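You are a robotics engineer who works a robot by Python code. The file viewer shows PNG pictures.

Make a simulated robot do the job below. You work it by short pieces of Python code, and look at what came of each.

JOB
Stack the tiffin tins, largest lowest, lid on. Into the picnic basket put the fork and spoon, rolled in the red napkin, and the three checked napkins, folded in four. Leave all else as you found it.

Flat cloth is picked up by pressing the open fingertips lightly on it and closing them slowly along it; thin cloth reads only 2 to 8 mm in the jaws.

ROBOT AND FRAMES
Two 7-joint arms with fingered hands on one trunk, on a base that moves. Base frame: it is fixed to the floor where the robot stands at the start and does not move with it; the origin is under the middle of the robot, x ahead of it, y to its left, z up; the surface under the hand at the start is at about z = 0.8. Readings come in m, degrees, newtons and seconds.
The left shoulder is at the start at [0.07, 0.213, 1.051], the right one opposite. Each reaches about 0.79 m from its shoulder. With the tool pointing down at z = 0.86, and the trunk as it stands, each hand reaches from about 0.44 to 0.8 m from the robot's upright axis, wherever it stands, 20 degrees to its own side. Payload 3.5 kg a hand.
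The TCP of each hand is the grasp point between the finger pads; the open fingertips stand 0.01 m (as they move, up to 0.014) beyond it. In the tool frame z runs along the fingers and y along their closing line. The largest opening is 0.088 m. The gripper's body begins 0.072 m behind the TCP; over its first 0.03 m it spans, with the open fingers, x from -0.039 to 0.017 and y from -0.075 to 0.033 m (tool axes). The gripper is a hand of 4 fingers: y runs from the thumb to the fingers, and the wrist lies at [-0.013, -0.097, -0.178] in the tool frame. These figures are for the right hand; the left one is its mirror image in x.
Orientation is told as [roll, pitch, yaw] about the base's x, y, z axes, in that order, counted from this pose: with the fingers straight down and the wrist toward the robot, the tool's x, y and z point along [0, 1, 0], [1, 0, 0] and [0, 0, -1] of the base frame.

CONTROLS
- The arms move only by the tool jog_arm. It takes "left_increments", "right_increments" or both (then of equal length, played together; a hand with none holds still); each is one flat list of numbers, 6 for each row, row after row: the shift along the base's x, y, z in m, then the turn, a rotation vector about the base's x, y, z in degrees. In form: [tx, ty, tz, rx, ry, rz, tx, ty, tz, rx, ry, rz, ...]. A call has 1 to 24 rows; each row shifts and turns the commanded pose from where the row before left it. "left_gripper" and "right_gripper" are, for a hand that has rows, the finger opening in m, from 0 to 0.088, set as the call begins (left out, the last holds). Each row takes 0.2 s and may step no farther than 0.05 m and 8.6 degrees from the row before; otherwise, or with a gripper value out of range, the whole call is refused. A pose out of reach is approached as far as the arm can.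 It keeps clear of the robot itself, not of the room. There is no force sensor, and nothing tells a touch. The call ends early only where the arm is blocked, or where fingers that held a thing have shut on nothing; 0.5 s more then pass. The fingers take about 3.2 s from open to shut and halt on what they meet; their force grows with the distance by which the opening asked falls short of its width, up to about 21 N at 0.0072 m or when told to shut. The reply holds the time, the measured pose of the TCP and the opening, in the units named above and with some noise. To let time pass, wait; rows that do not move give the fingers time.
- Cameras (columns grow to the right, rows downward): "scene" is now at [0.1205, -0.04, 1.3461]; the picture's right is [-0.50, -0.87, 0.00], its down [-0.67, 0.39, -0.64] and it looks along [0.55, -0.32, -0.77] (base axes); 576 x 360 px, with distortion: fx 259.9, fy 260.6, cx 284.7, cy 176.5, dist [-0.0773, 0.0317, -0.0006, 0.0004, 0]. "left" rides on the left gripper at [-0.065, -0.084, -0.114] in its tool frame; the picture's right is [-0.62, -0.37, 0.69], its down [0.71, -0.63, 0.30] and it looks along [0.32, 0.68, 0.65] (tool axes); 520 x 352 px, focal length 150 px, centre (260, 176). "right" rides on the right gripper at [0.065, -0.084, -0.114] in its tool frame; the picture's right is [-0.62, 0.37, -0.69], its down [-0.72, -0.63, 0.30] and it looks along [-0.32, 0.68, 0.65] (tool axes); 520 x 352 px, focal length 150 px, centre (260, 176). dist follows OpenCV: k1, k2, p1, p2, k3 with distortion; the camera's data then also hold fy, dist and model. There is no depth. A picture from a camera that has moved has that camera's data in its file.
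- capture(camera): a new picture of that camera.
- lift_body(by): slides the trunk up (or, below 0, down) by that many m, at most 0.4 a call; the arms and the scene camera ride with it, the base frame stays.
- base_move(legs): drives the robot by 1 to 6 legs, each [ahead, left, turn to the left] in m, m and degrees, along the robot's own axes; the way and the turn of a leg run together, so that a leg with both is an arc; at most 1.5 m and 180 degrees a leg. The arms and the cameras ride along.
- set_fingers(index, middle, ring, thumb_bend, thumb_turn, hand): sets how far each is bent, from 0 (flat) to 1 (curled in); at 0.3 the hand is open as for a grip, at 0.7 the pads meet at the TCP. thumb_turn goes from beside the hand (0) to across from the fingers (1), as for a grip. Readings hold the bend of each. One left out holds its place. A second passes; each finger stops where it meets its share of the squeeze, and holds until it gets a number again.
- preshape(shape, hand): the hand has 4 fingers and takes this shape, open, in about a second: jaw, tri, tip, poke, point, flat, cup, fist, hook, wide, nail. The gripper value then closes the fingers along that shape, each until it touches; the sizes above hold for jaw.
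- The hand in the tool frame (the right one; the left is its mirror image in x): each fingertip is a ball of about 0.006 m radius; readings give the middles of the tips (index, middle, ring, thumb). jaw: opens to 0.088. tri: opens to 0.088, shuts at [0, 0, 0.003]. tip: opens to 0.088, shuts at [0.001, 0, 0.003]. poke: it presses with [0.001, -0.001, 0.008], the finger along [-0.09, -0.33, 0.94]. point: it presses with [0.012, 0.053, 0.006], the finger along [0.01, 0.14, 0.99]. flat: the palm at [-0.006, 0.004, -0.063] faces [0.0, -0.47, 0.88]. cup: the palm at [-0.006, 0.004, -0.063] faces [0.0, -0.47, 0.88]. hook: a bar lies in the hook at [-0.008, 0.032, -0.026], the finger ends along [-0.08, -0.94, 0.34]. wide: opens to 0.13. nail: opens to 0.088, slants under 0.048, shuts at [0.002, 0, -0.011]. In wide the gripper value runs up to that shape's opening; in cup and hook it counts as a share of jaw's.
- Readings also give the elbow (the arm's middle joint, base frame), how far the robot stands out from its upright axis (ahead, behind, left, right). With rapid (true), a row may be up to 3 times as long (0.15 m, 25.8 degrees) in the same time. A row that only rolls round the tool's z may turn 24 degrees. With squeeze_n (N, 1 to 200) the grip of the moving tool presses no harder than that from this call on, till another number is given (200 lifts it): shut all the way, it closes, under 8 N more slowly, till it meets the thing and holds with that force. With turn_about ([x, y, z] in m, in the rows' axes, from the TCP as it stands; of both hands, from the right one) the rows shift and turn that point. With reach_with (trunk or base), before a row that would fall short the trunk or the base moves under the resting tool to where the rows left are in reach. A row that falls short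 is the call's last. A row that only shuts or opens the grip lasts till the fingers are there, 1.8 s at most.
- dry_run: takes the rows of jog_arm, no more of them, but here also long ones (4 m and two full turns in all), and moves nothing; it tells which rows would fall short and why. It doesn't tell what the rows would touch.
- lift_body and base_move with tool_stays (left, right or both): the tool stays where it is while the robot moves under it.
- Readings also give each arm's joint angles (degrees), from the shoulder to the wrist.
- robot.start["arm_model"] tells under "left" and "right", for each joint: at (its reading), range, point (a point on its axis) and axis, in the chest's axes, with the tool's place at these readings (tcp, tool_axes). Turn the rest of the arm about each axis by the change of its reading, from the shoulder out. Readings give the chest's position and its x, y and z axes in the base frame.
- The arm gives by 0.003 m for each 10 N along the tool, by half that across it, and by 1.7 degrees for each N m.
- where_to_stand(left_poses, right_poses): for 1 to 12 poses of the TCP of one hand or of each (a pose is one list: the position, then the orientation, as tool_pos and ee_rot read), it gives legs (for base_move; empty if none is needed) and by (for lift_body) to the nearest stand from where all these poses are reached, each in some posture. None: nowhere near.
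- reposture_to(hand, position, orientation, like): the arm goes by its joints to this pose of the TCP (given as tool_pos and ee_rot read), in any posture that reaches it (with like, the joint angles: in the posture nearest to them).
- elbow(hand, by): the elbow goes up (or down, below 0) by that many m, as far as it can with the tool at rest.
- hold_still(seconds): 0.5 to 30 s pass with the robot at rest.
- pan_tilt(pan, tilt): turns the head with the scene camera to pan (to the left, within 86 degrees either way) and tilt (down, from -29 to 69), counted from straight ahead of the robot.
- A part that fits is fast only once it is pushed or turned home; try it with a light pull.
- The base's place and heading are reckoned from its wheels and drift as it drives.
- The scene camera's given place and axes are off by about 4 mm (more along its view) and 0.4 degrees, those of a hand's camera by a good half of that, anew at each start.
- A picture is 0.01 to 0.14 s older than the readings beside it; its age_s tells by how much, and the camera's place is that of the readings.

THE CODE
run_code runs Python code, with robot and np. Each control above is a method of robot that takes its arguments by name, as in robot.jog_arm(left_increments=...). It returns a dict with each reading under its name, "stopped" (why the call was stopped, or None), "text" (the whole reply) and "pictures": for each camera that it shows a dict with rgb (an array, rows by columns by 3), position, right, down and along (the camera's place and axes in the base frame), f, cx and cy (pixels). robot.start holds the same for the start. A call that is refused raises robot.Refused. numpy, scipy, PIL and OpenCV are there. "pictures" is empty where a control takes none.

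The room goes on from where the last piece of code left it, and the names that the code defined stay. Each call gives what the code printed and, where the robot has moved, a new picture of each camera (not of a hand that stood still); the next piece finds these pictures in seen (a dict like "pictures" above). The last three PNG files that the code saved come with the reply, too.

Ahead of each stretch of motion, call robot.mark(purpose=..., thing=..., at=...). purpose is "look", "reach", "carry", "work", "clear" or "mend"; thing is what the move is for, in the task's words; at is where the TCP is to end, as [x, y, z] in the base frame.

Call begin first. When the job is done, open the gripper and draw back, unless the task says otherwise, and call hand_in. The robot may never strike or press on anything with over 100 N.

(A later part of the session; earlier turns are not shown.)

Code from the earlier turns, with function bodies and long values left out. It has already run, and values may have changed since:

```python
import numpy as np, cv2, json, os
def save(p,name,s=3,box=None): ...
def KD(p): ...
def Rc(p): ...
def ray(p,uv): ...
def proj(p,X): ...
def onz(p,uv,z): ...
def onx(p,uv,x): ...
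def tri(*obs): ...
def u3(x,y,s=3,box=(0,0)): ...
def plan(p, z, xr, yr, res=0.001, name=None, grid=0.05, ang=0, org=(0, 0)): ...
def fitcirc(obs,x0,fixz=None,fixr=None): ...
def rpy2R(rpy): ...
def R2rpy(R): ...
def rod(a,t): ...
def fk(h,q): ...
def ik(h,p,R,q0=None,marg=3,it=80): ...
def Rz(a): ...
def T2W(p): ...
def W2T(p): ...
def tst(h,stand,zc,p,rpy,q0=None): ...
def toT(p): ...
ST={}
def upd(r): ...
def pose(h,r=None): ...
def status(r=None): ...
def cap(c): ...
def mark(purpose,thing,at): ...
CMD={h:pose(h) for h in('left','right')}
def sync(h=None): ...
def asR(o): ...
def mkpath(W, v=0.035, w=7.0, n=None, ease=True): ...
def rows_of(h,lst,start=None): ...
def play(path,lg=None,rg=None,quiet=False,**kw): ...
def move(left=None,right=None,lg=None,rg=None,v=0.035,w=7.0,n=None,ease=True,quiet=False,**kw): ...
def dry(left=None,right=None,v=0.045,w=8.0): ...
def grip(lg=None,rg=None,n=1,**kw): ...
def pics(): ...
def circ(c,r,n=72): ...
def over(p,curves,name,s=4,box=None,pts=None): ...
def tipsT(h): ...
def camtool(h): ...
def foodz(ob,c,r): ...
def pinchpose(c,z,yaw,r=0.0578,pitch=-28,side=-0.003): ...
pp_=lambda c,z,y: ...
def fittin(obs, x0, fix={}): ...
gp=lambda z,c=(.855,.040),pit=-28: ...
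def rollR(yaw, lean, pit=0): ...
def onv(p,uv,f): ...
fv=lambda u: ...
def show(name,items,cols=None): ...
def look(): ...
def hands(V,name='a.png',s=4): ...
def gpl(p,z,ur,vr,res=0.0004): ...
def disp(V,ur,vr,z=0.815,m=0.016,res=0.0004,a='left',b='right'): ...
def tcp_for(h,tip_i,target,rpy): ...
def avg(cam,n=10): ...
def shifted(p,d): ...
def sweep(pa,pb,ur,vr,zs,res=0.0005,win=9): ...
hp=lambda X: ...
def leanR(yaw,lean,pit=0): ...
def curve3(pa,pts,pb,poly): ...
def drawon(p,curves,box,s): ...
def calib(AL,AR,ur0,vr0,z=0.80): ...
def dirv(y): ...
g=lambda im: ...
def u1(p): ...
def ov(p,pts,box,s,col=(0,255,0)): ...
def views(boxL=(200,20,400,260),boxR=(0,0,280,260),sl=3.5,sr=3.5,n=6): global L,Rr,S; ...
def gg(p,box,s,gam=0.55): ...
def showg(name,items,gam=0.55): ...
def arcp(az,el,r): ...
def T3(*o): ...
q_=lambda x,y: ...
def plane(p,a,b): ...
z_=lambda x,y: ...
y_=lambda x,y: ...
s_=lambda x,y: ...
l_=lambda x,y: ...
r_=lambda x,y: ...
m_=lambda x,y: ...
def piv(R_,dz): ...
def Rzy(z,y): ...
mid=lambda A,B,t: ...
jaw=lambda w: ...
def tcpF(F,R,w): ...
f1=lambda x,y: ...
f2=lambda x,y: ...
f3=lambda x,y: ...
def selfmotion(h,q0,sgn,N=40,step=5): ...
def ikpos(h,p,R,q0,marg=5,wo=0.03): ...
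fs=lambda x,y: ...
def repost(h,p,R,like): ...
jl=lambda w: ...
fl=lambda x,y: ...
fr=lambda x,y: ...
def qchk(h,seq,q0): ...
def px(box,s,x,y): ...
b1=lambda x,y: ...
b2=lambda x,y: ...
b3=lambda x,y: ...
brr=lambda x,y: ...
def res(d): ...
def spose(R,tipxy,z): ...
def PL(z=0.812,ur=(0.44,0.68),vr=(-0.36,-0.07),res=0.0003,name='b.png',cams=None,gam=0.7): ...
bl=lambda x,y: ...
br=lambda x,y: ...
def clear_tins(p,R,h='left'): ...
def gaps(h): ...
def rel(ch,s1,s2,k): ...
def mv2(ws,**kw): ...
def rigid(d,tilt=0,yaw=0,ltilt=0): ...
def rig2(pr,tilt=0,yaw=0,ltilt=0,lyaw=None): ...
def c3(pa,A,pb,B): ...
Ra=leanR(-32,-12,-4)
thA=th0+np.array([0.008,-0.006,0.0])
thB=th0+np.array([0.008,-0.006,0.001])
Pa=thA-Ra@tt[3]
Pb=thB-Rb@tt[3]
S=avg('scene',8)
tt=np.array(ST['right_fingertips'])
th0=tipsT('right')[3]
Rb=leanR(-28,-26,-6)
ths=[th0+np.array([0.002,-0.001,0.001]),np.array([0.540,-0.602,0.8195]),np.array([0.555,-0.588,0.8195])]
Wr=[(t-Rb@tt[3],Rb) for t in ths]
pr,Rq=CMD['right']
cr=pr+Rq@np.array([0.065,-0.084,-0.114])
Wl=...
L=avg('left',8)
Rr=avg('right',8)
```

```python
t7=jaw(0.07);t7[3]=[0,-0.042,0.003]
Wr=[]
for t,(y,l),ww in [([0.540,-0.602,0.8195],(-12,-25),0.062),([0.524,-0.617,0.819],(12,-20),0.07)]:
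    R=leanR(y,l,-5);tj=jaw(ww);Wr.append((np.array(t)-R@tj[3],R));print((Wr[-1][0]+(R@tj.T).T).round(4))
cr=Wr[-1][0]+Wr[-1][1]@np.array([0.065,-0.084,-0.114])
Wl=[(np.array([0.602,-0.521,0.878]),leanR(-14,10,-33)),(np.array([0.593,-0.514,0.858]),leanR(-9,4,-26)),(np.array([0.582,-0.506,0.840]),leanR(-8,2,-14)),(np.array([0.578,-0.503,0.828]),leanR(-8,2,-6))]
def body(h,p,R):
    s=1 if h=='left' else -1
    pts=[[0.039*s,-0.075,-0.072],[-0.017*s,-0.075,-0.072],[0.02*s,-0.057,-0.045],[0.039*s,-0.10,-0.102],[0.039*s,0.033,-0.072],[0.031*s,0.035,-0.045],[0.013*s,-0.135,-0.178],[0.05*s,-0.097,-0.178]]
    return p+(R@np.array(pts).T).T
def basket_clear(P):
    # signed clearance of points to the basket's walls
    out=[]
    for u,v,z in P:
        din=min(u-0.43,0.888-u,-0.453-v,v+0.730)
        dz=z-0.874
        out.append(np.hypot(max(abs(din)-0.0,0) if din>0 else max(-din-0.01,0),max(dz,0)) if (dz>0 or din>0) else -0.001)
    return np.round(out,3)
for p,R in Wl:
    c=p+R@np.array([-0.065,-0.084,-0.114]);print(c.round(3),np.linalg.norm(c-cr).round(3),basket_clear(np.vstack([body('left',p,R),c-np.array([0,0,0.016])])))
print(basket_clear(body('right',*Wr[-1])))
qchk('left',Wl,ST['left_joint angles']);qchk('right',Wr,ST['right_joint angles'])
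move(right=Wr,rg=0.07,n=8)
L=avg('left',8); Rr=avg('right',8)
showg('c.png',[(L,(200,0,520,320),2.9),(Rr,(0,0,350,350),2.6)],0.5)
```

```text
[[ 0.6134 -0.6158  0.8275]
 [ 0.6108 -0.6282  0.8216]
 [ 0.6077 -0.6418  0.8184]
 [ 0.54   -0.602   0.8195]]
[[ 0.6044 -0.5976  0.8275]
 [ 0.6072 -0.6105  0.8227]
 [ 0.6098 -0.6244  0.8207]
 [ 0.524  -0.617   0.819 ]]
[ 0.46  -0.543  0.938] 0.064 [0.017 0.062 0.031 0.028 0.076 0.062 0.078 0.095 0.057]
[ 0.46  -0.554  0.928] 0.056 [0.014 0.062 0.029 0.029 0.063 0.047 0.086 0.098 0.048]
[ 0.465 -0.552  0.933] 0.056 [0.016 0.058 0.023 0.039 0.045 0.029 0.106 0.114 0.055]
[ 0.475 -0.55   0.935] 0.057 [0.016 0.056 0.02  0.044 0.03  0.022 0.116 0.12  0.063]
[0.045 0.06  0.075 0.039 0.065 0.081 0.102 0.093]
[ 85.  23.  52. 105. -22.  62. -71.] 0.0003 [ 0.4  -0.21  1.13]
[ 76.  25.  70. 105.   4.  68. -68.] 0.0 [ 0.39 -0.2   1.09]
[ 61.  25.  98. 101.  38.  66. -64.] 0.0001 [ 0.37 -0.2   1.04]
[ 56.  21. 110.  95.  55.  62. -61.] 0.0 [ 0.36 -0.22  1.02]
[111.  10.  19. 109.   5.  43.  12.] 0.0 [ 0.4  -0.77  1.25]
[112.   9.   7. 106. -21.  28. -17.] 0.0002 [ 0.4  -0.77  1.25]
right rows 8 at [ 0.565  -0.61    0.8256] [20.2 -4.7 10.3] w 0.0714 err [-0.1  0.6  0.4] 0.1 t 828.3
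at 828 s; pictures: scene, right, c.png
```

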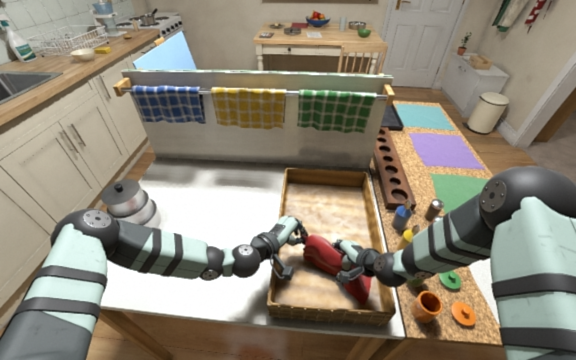

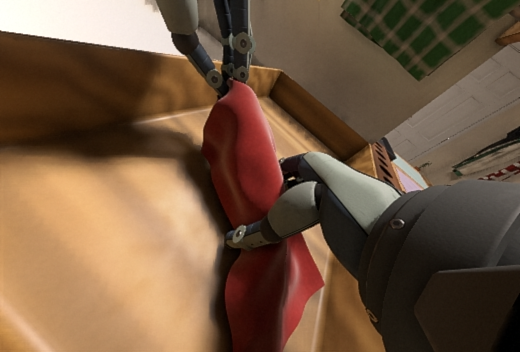

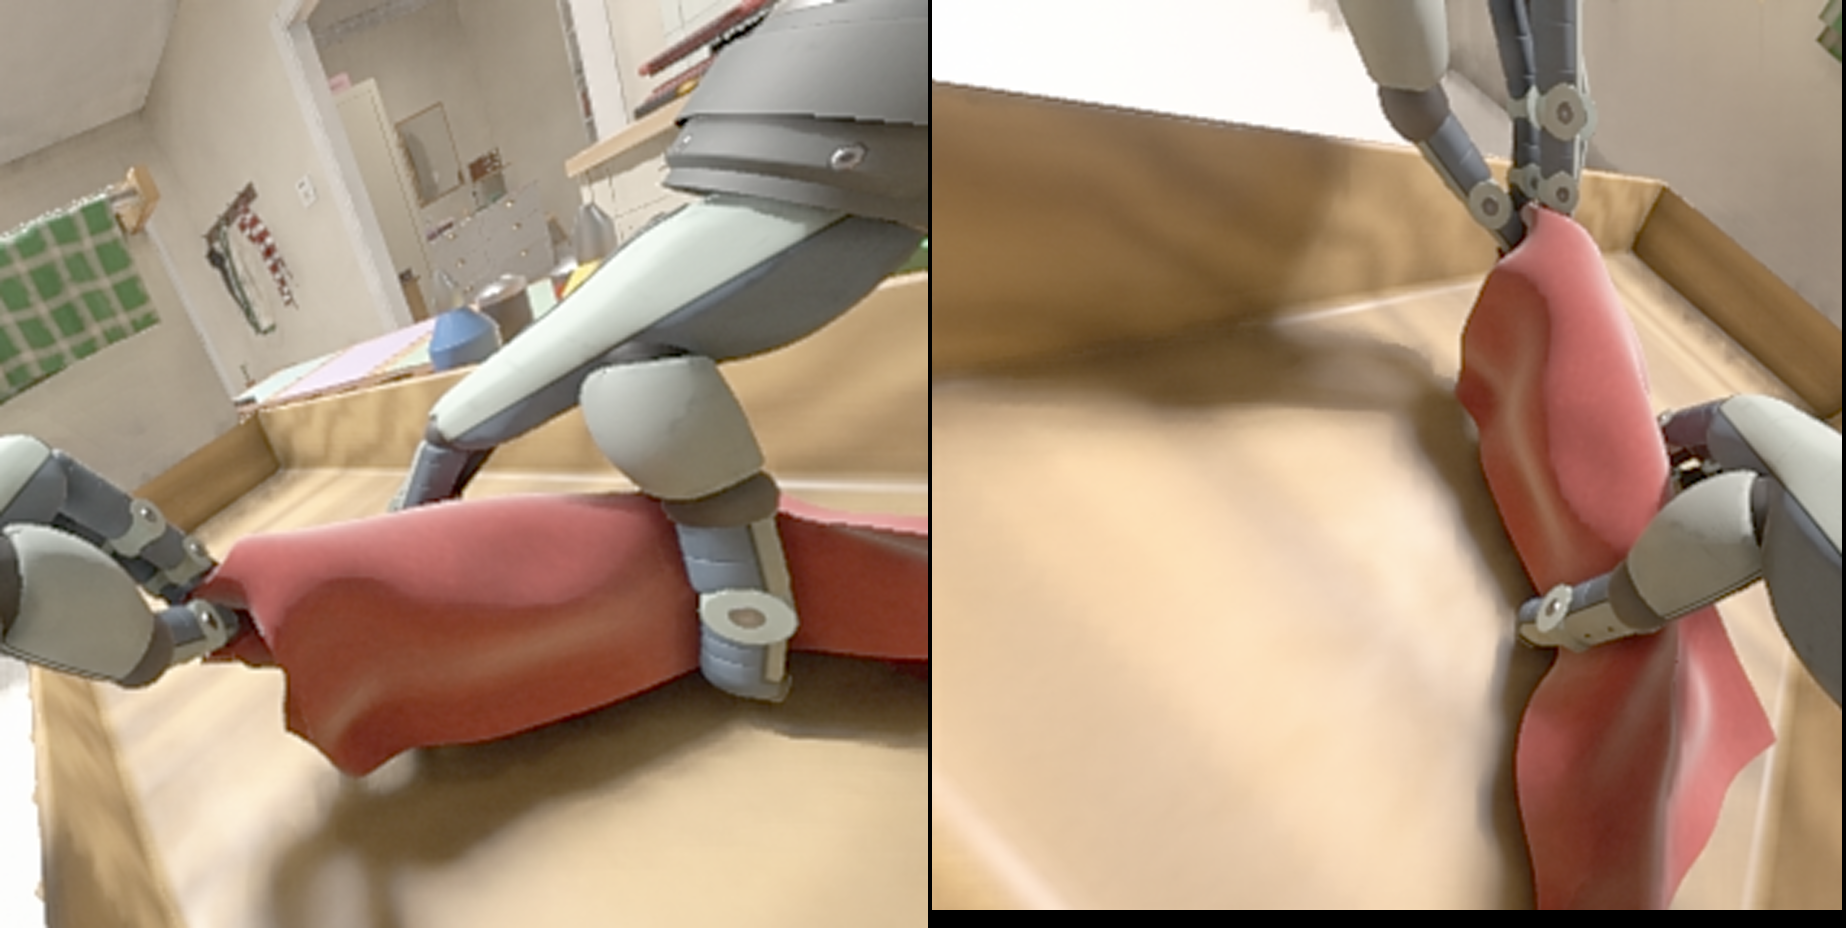

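```python
mark('carry','fork and spoon in the red napkin',[0.578,-0.503,0.826])
Wl=[(np.array([0.603,-0.522,0.874]),leanR(-16,11,-36)),(np.array([0.592,-0.514,0.860]),leanR(-9,4,-31)),(np.array([0.580,-0.506,0.845]),leanR(-7,2,-22))]
tj=jaw(0.07);Wr=[]
for t,y in[([0.524,-0.617,0.819],16),([0.522,-0.616,0.819],20),([0.519,-0.614,0.819],22)]:
    R=leanR(y,-21,-5);Wr.append((np.array(t)-R@tj[3],R))
for (p,R),(q,Q) in zip(Wl,Wr):
    c=p+R@np.array([-0.065,-0.084,-0.114]);cr=q+Q@np.array([0.065,-0.084,-0.114]);print(np.linalg.norm(c-cr).round(3),basket_clear(np.vstack([body('left',p,R),c-np.array([0,0,0.016])])))
d=dry(left=Wl,right=Wr)
if 'every row is in reach' in d['text']:
    move(left=Wl,right=Wr,n=10)
    status()
    L=avg('left',8); Rr=avg('right',8)
    showg('c.png',[(L,(200,0,520,320),2.9),(Rr,(0,0,350,350),2.6)],0.5)
```

```text
0.077 [0.007 0.057 0.03  0.016 0.07  0.058 0.063 0.083 0.048]
0.069 [0.008 0.06  0.029 0.019 0.064 0.049 0.074 0.086 0.037]
0.068 [0.008 0.053 0.024 0.027 0.05  0.033 0.09  0.098 0.039]
every row is in reach
left fingertips at the last pose, as now bent (base frame): [[0.481, -0.609, 0.843], [0.486, -0.596, 0.842], [0.486, -0.58, 0.844], [0.471, -0.598, 0.839]]
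right fingertips at the last pose, as now bent (base frame): [[0.482, -0.678, 0.828], [0.484, -0.69, 0.822], [0.488, -0.704, 0.82], [0.403, -0.695, 0.819]]
left rows 10 at [ 0.5804 -0.5073  0.8453] [ -2.1 -21.9  -6.3] w 0.0 err [ 0.4 -1.3  0.3] 0.1 t 830.8
right rows 10 at [ 0.5583 -0.6009  0.8254] [21.2 -4.7 20.1] w 0.0714 err [-0.1 -0.3  0.2] 0.2 t 830.8
t 830.8 stopped None base [ 0.0529 -0.5142] -0.2 zc 1.1691
  left [ 0.5804 -0.5073  0.8453] [ -2.1 -21.9  -6.3] w 0.0 jaw q [63.5, 27.3, 83.7, 106.9, 3.1, 72.3, -83.2] elb [ 0.37 -0.19  1.04]
  right [ 0.5583 -0.6009  0.8254] [21.2 -4.7 20.1] w 0.0714 jaw q [111.8, 10.4, 4.9, 104.3, -29.3, 20.4, -27.4] elb [ 0.4  -0.78  1.25]
at 831 s; pictures: scene, right, left, c.png
```

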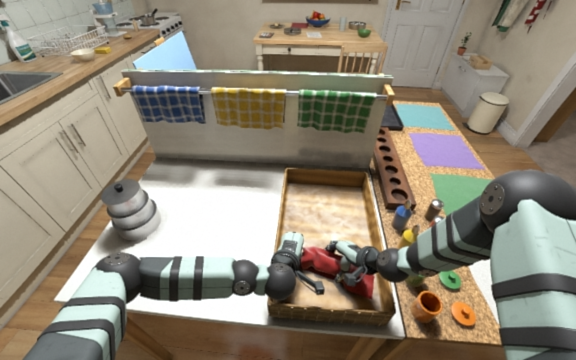

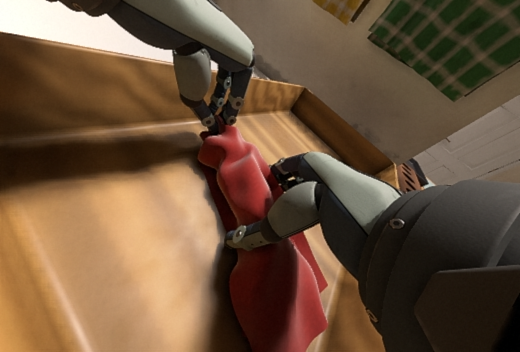

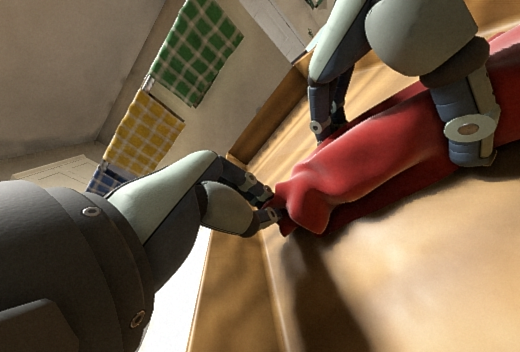

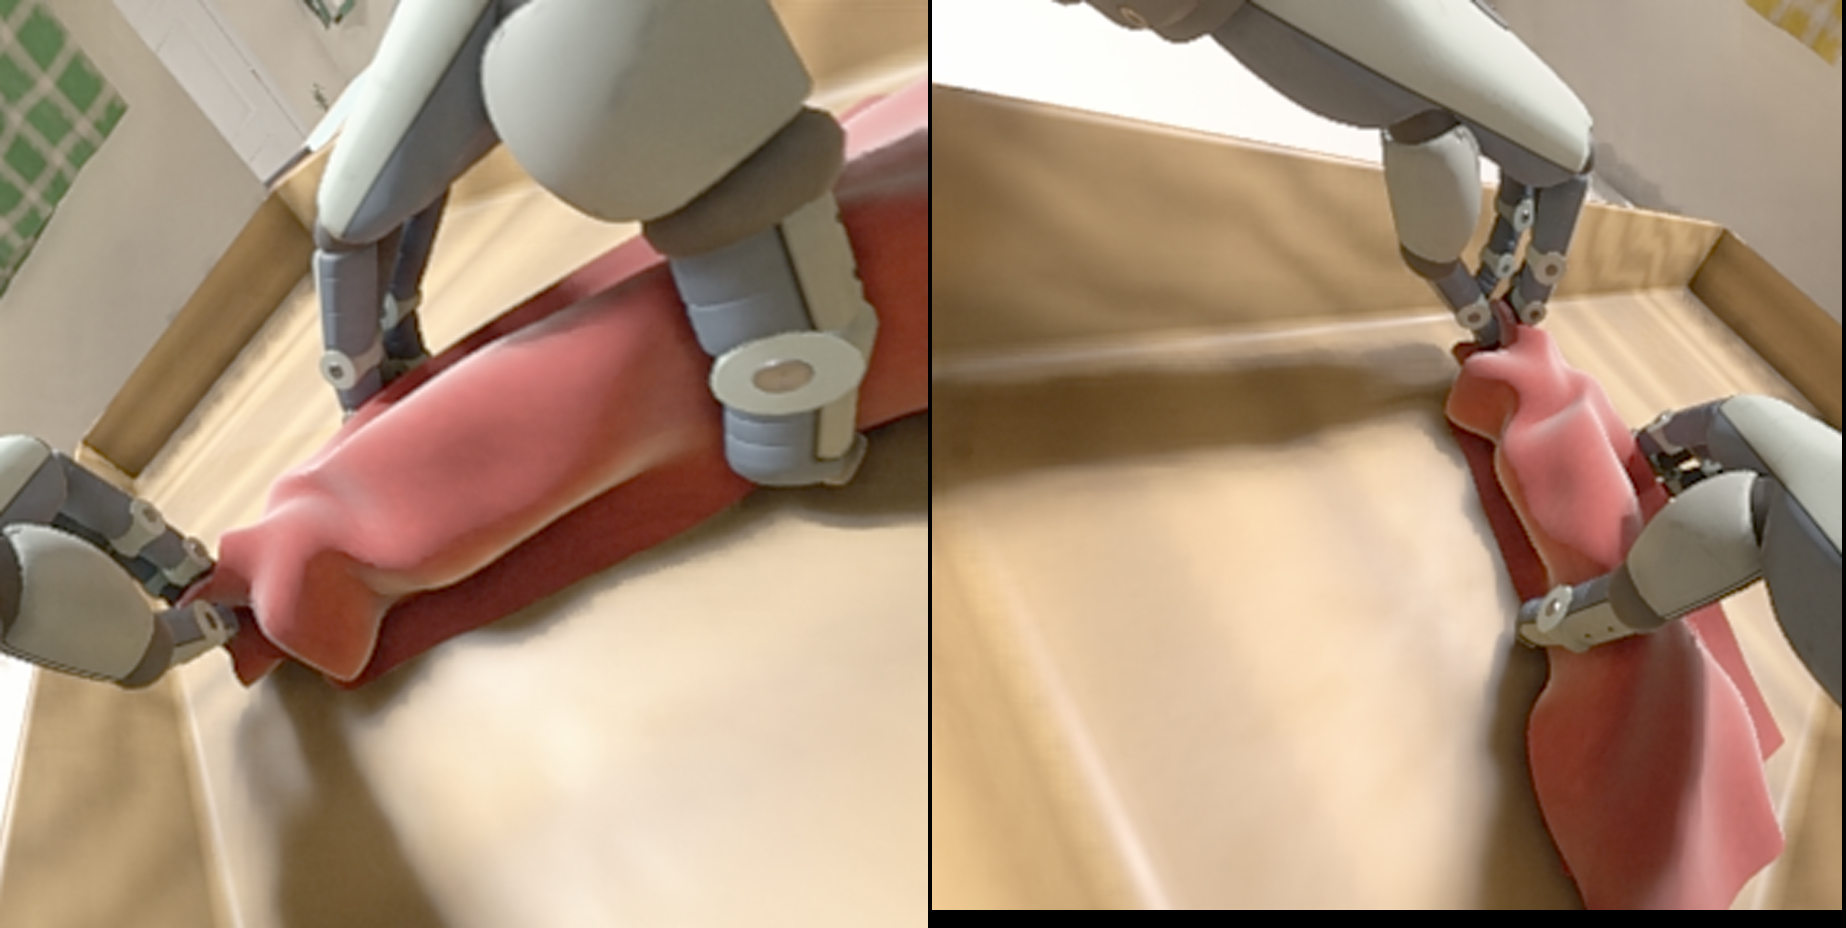

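```python
pr,Rq=CMD['right']
Wl=[(np.array([0.577,-0.504,0.834]),leanR(-8,2,-14)),(np.array([0.577,-0.503,0.826]),leanR(-10,2,-7)),(np.array([0.577,-0.503,0.824]),leanR(-10,2,-5))]
Wr=[(pr+np.array([-0.003,0.0,0.002]),Rq),(pr+np.array([-0.006,-0.006,0.03]),leanR(20,-21,-4)),(np.array([0.555,-0.635,0.915]),leanR(14,-18,-3))]
for (p,R),(q,Q) in zip(Wl,Wr):
    c=p+R@np.array([-0.065,-0.084,-0.114]);cr=q+Q@np.array([0.065,-0.084,-0.114]);print(np.linalg.norm(c-cr).round(3),basket_clear(np.vstack([body('left',p,R),c-np.array([0,0,0.016])])))
move(left=Wl,right=Wr,n=9)
L0=avg('left',6); R_prev=avg('right',6)
mark('clear','fork and spoon in the red napkin',[0.575,-0.50,0.92])
p,R=CMD['left']
move(left=[(p+np.array([0,0,0.002]),R)],lg=0.028,n=4,ease=False)
move(left=[(p+np.array([0,0.003,0.03]),R),(np.array([0.575,-0.485,0.92]),leanR(-22,6,-3))],v=0.025)
status()
L=avg('left',8); Rr=avg('right',8);S=avg('scene',8)
showg('b.png',[(L0,(200,0,520,320),2.9),(R_prev,(0,0,350,350),2.6)],0.5)
showg('c.png',[(L,(200,20,520,340),2.9),(Rr,(0,0,350,350),2.6)],0.5)
showg('a.png',[(S,(250,200,420,330),8)],0.7)
```

```text
0.069 [0.01  0.055 0.021 0.033 0.038 0.024 0.1   0.108 0.047]
0.086 [0.013 0.052 0.018 0.04  0.029 0.023 0.112 0.116 0.058]
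0.136 [0.014 0.053 0.018 0.041 0.027 0.023 0.115 0.118 0.061]
left rows 9 at [ 0.5768 -0.5049  0.8243] [-2.  -5.  -9.8] w 0.0 err [-0.2 -1.9  0.3] 0.0 t 833.1
right rows 9 at [ 0.5544 -0.6356  0.9153] [18.1 -2.8 13. ] w 0.0714 err [-0.6 -0.6  0.3] 0.1 t 833.1
left rows 4 at [ 0.577  -0.5049  0.826 ] [-1.9 -5.  -9.8] w 0.029 err [ 0.  -1.9 -0. ] 0.1 t 835.1
left rows 5 at [ 0.5748 -0.4866  0.9207] [ -6.   -3.1 -21.7] w 0.029 err [-0.2 -1.6  0.7] 0.1 t 836.7
t 836.7 stopped None base [ 0.0529 -0.5142] -0.2 zc 1.1696
  left [ 0.5748 -0.4866  0.9207] [ -6.   -3.1 -21.7] w 0.029 jaw q [58.0, 21.6, 133.2, 101.3, 83.7, 47.5, -59.3] elb [ 0.37 -0.21  1.04]
  right [ 0.5548 -0.6354  0.9151] [18.1 -2.8 13. ] w 0.0714 jaw q [132.1, 10.7, 2.1, 117.4, -20.5, 17.9, -17.4] elb [ 0.36 -0.78  1.34]
at 837 s; pictures: scene, right, left, b.png, c.png, a.png
```

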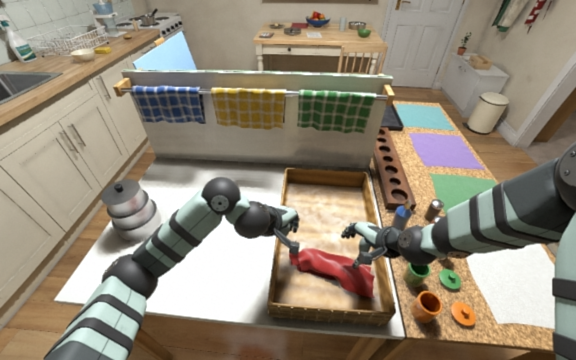

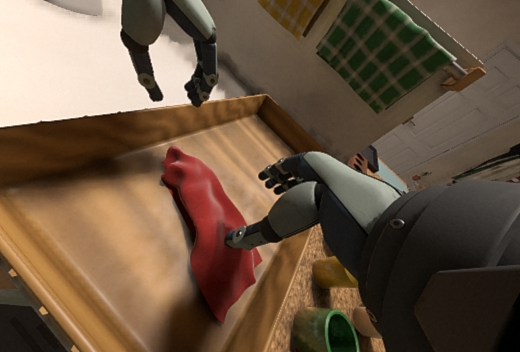

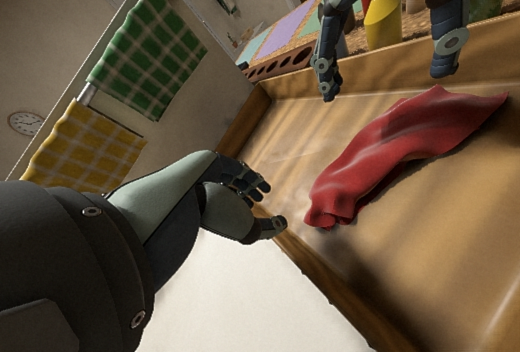

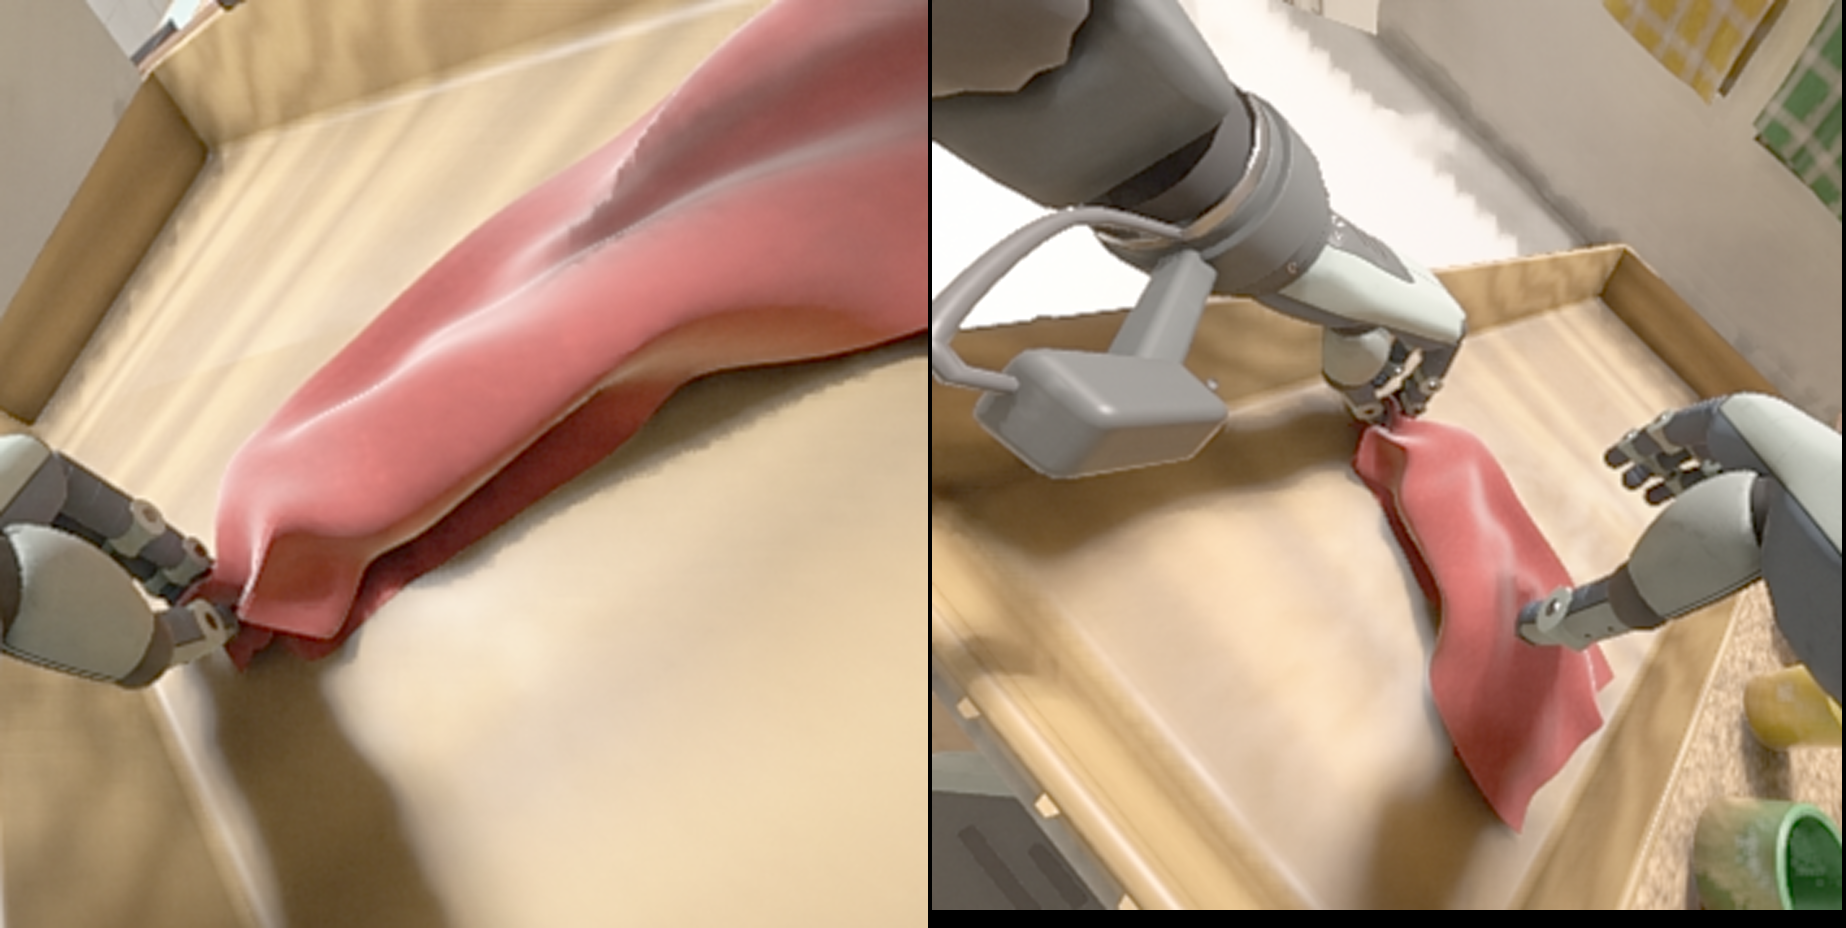

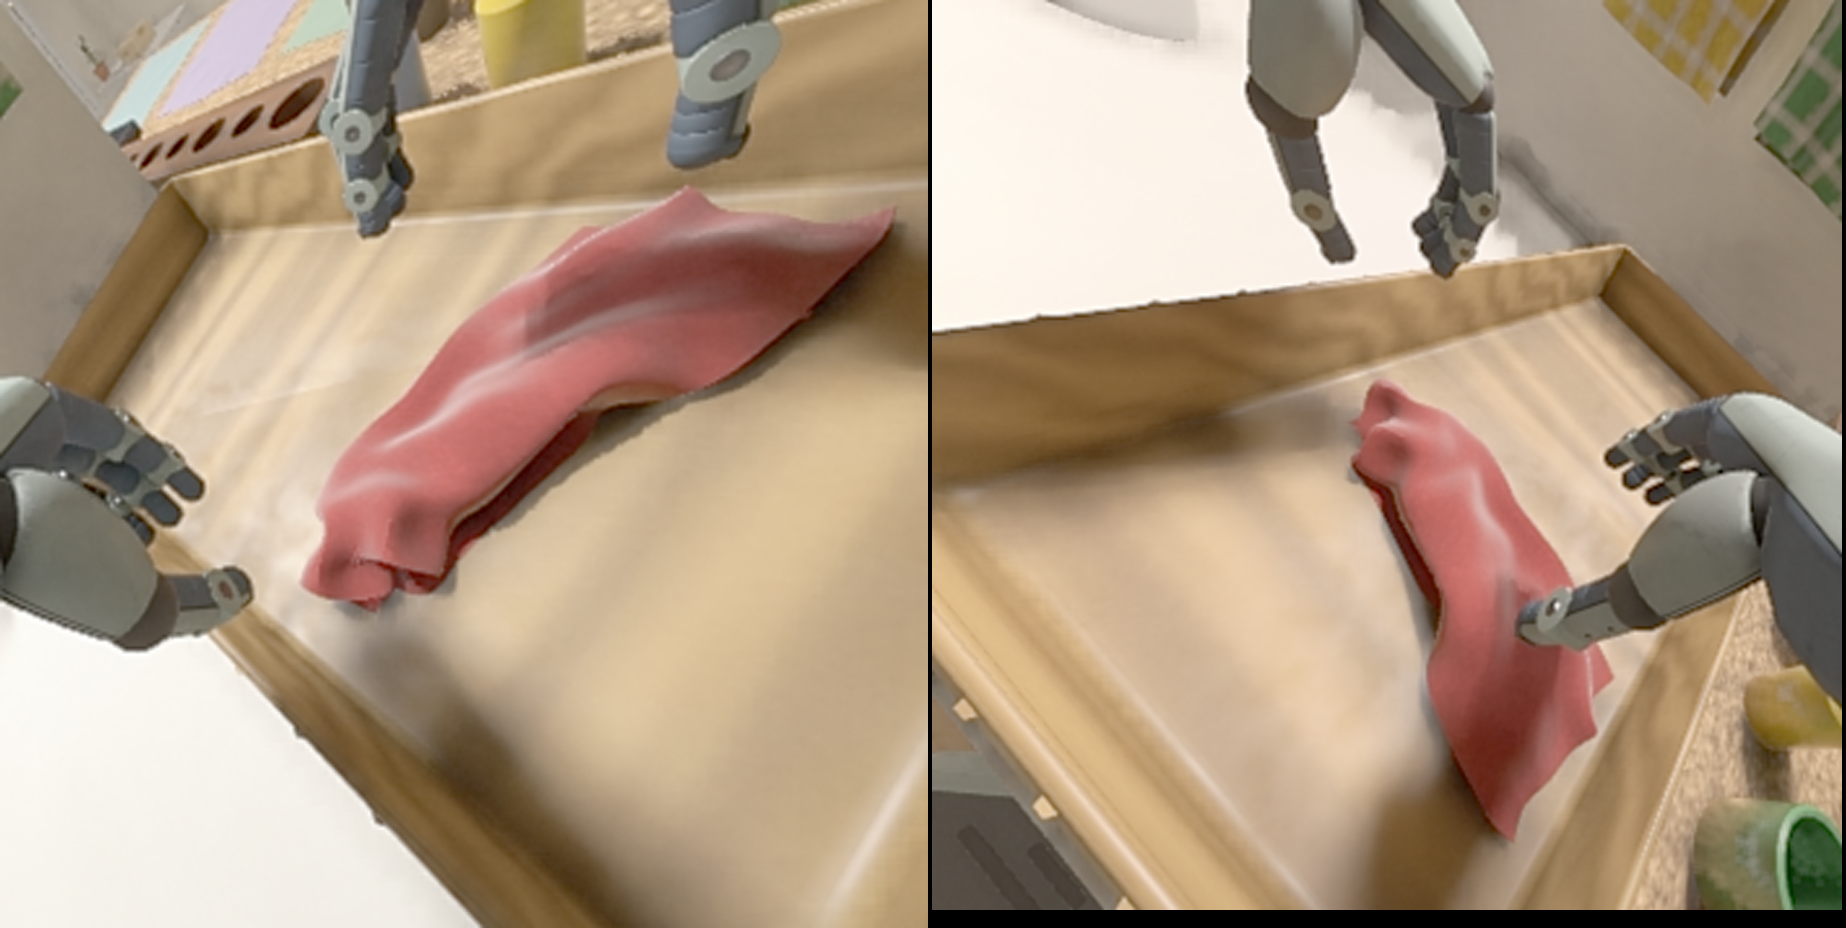

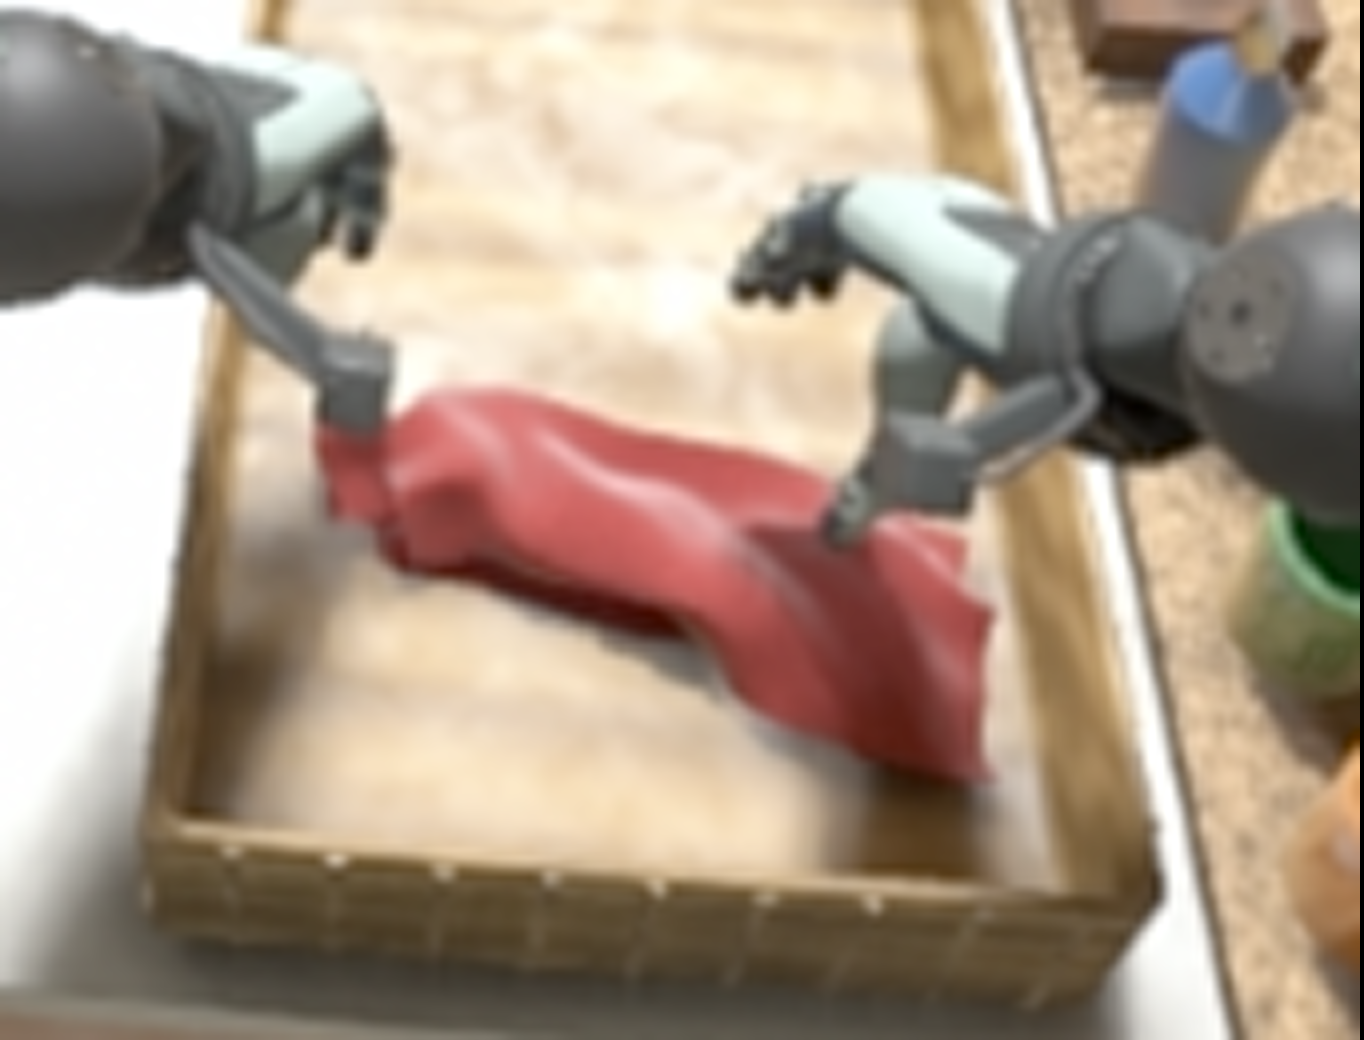

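```python
PL(z=0.818,ur=(0.42,0.66),vr=(-0.75,-0.44),res=0.00035,cams=[shifted(L,[0.0082,-0.0009,0]),Rr])
S=avg('scene',20)
showg('a.png',[(S,(105,65,400,145),6.4)],0.8)
showg('c.png',[(L,(0,0,260,200),3.6),(Rr,(250,0,500,130),3.8)],0.5)
```

```text
at 837 s; pictures: b.png, a.png, c.png
```

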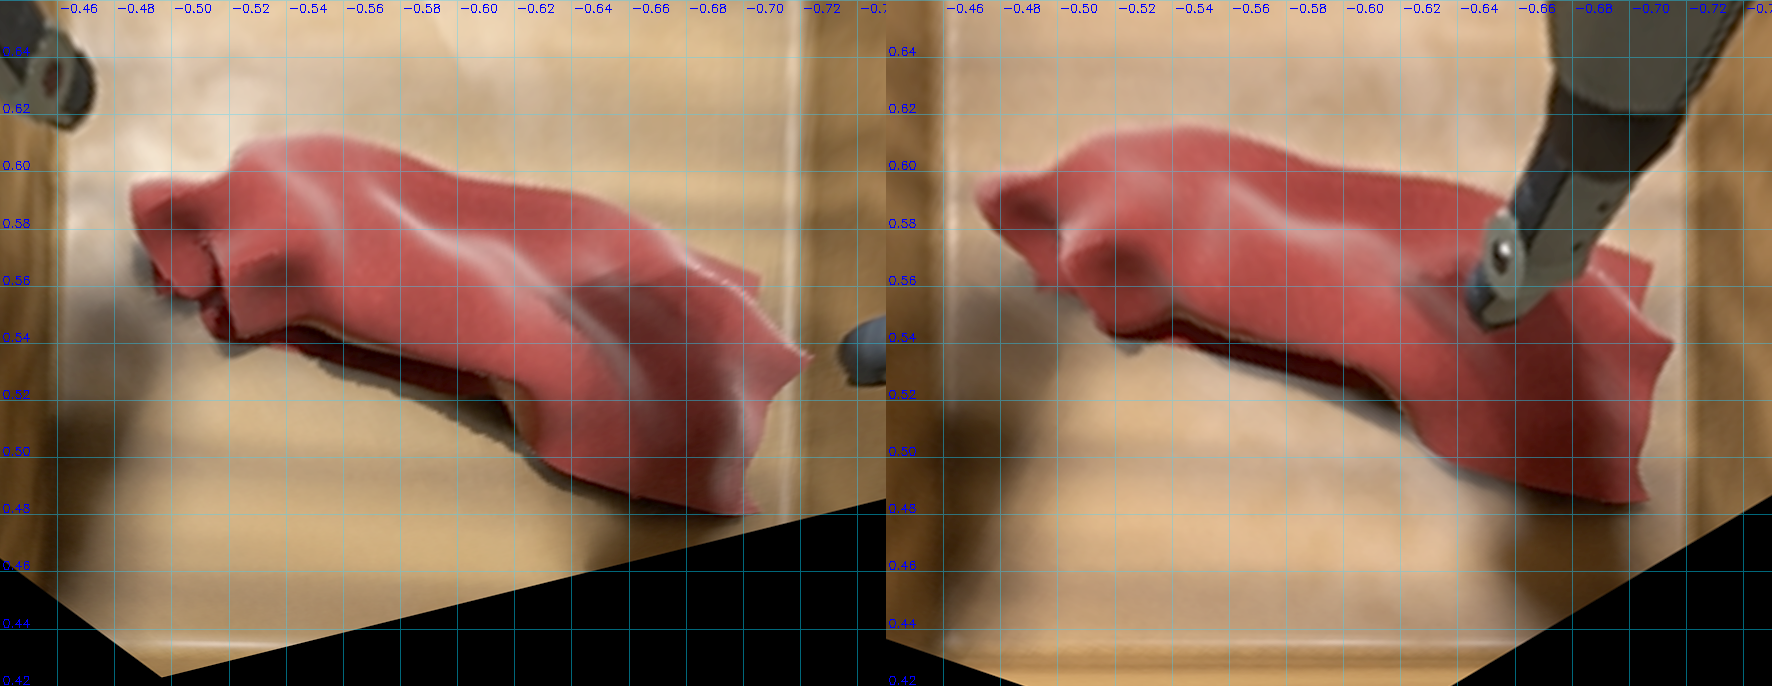

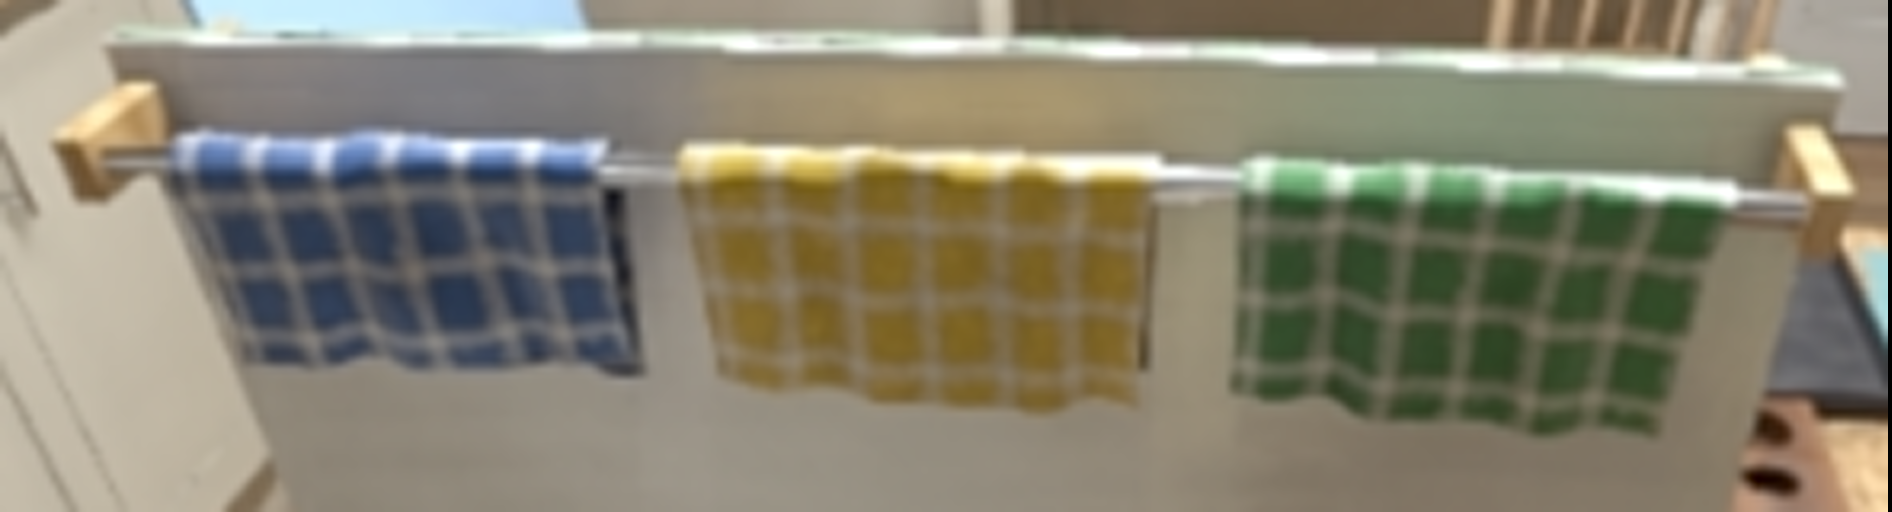

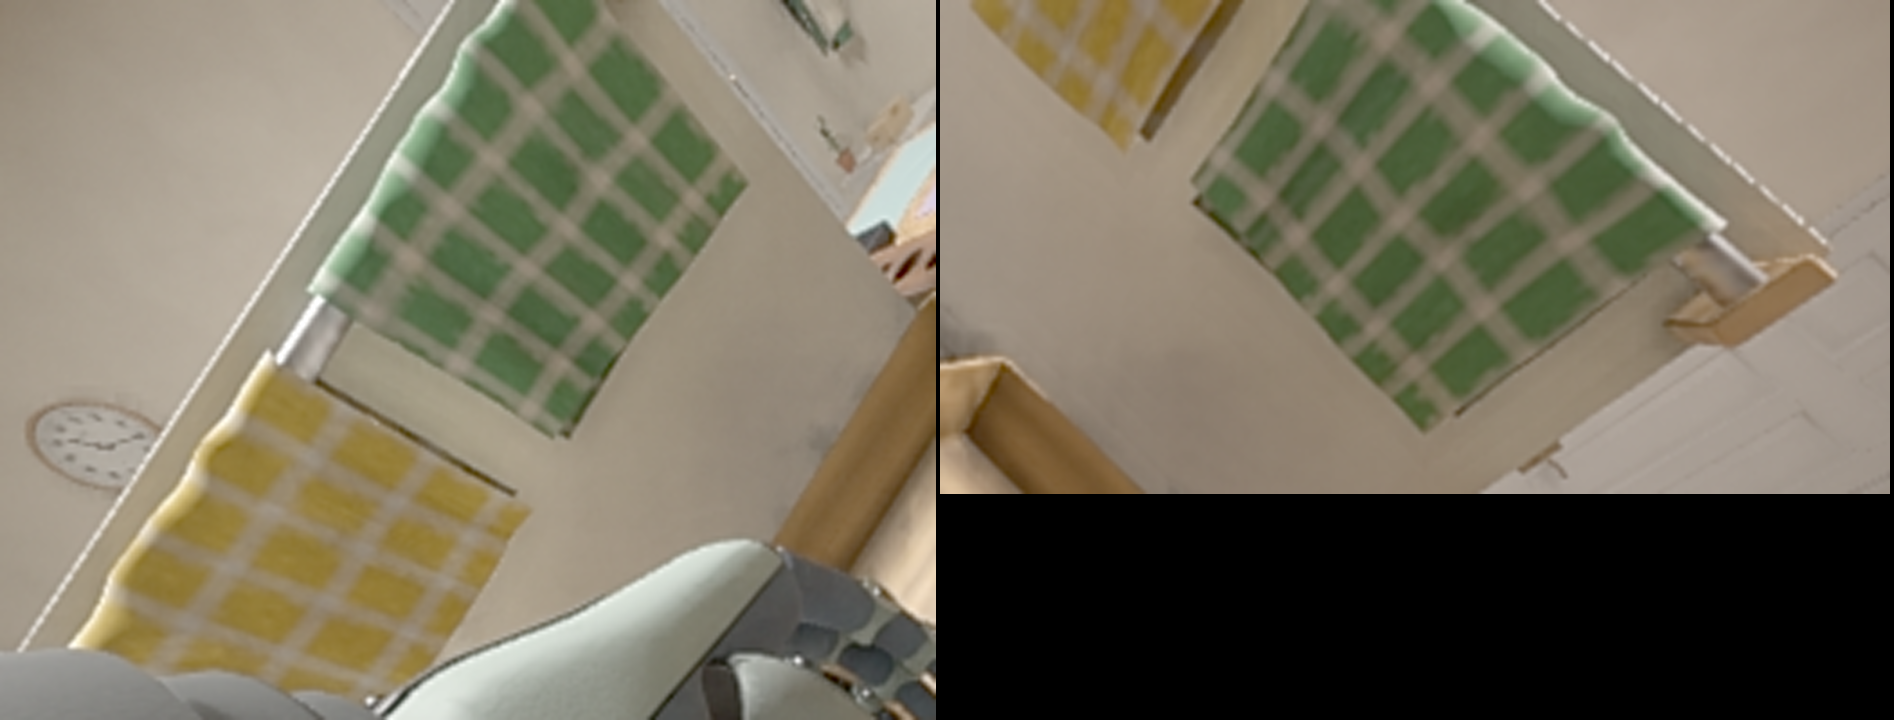

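```python
mark('look','green napkin',list(pose('right')[0]))
upd(robot.pan_tilt(pan=-12,tilt=69))
S=avg('scene',8)
showg('a.png',[(S,None,3)],0.6)
```

```text
at 838 s; pictures: scene, a.png
```

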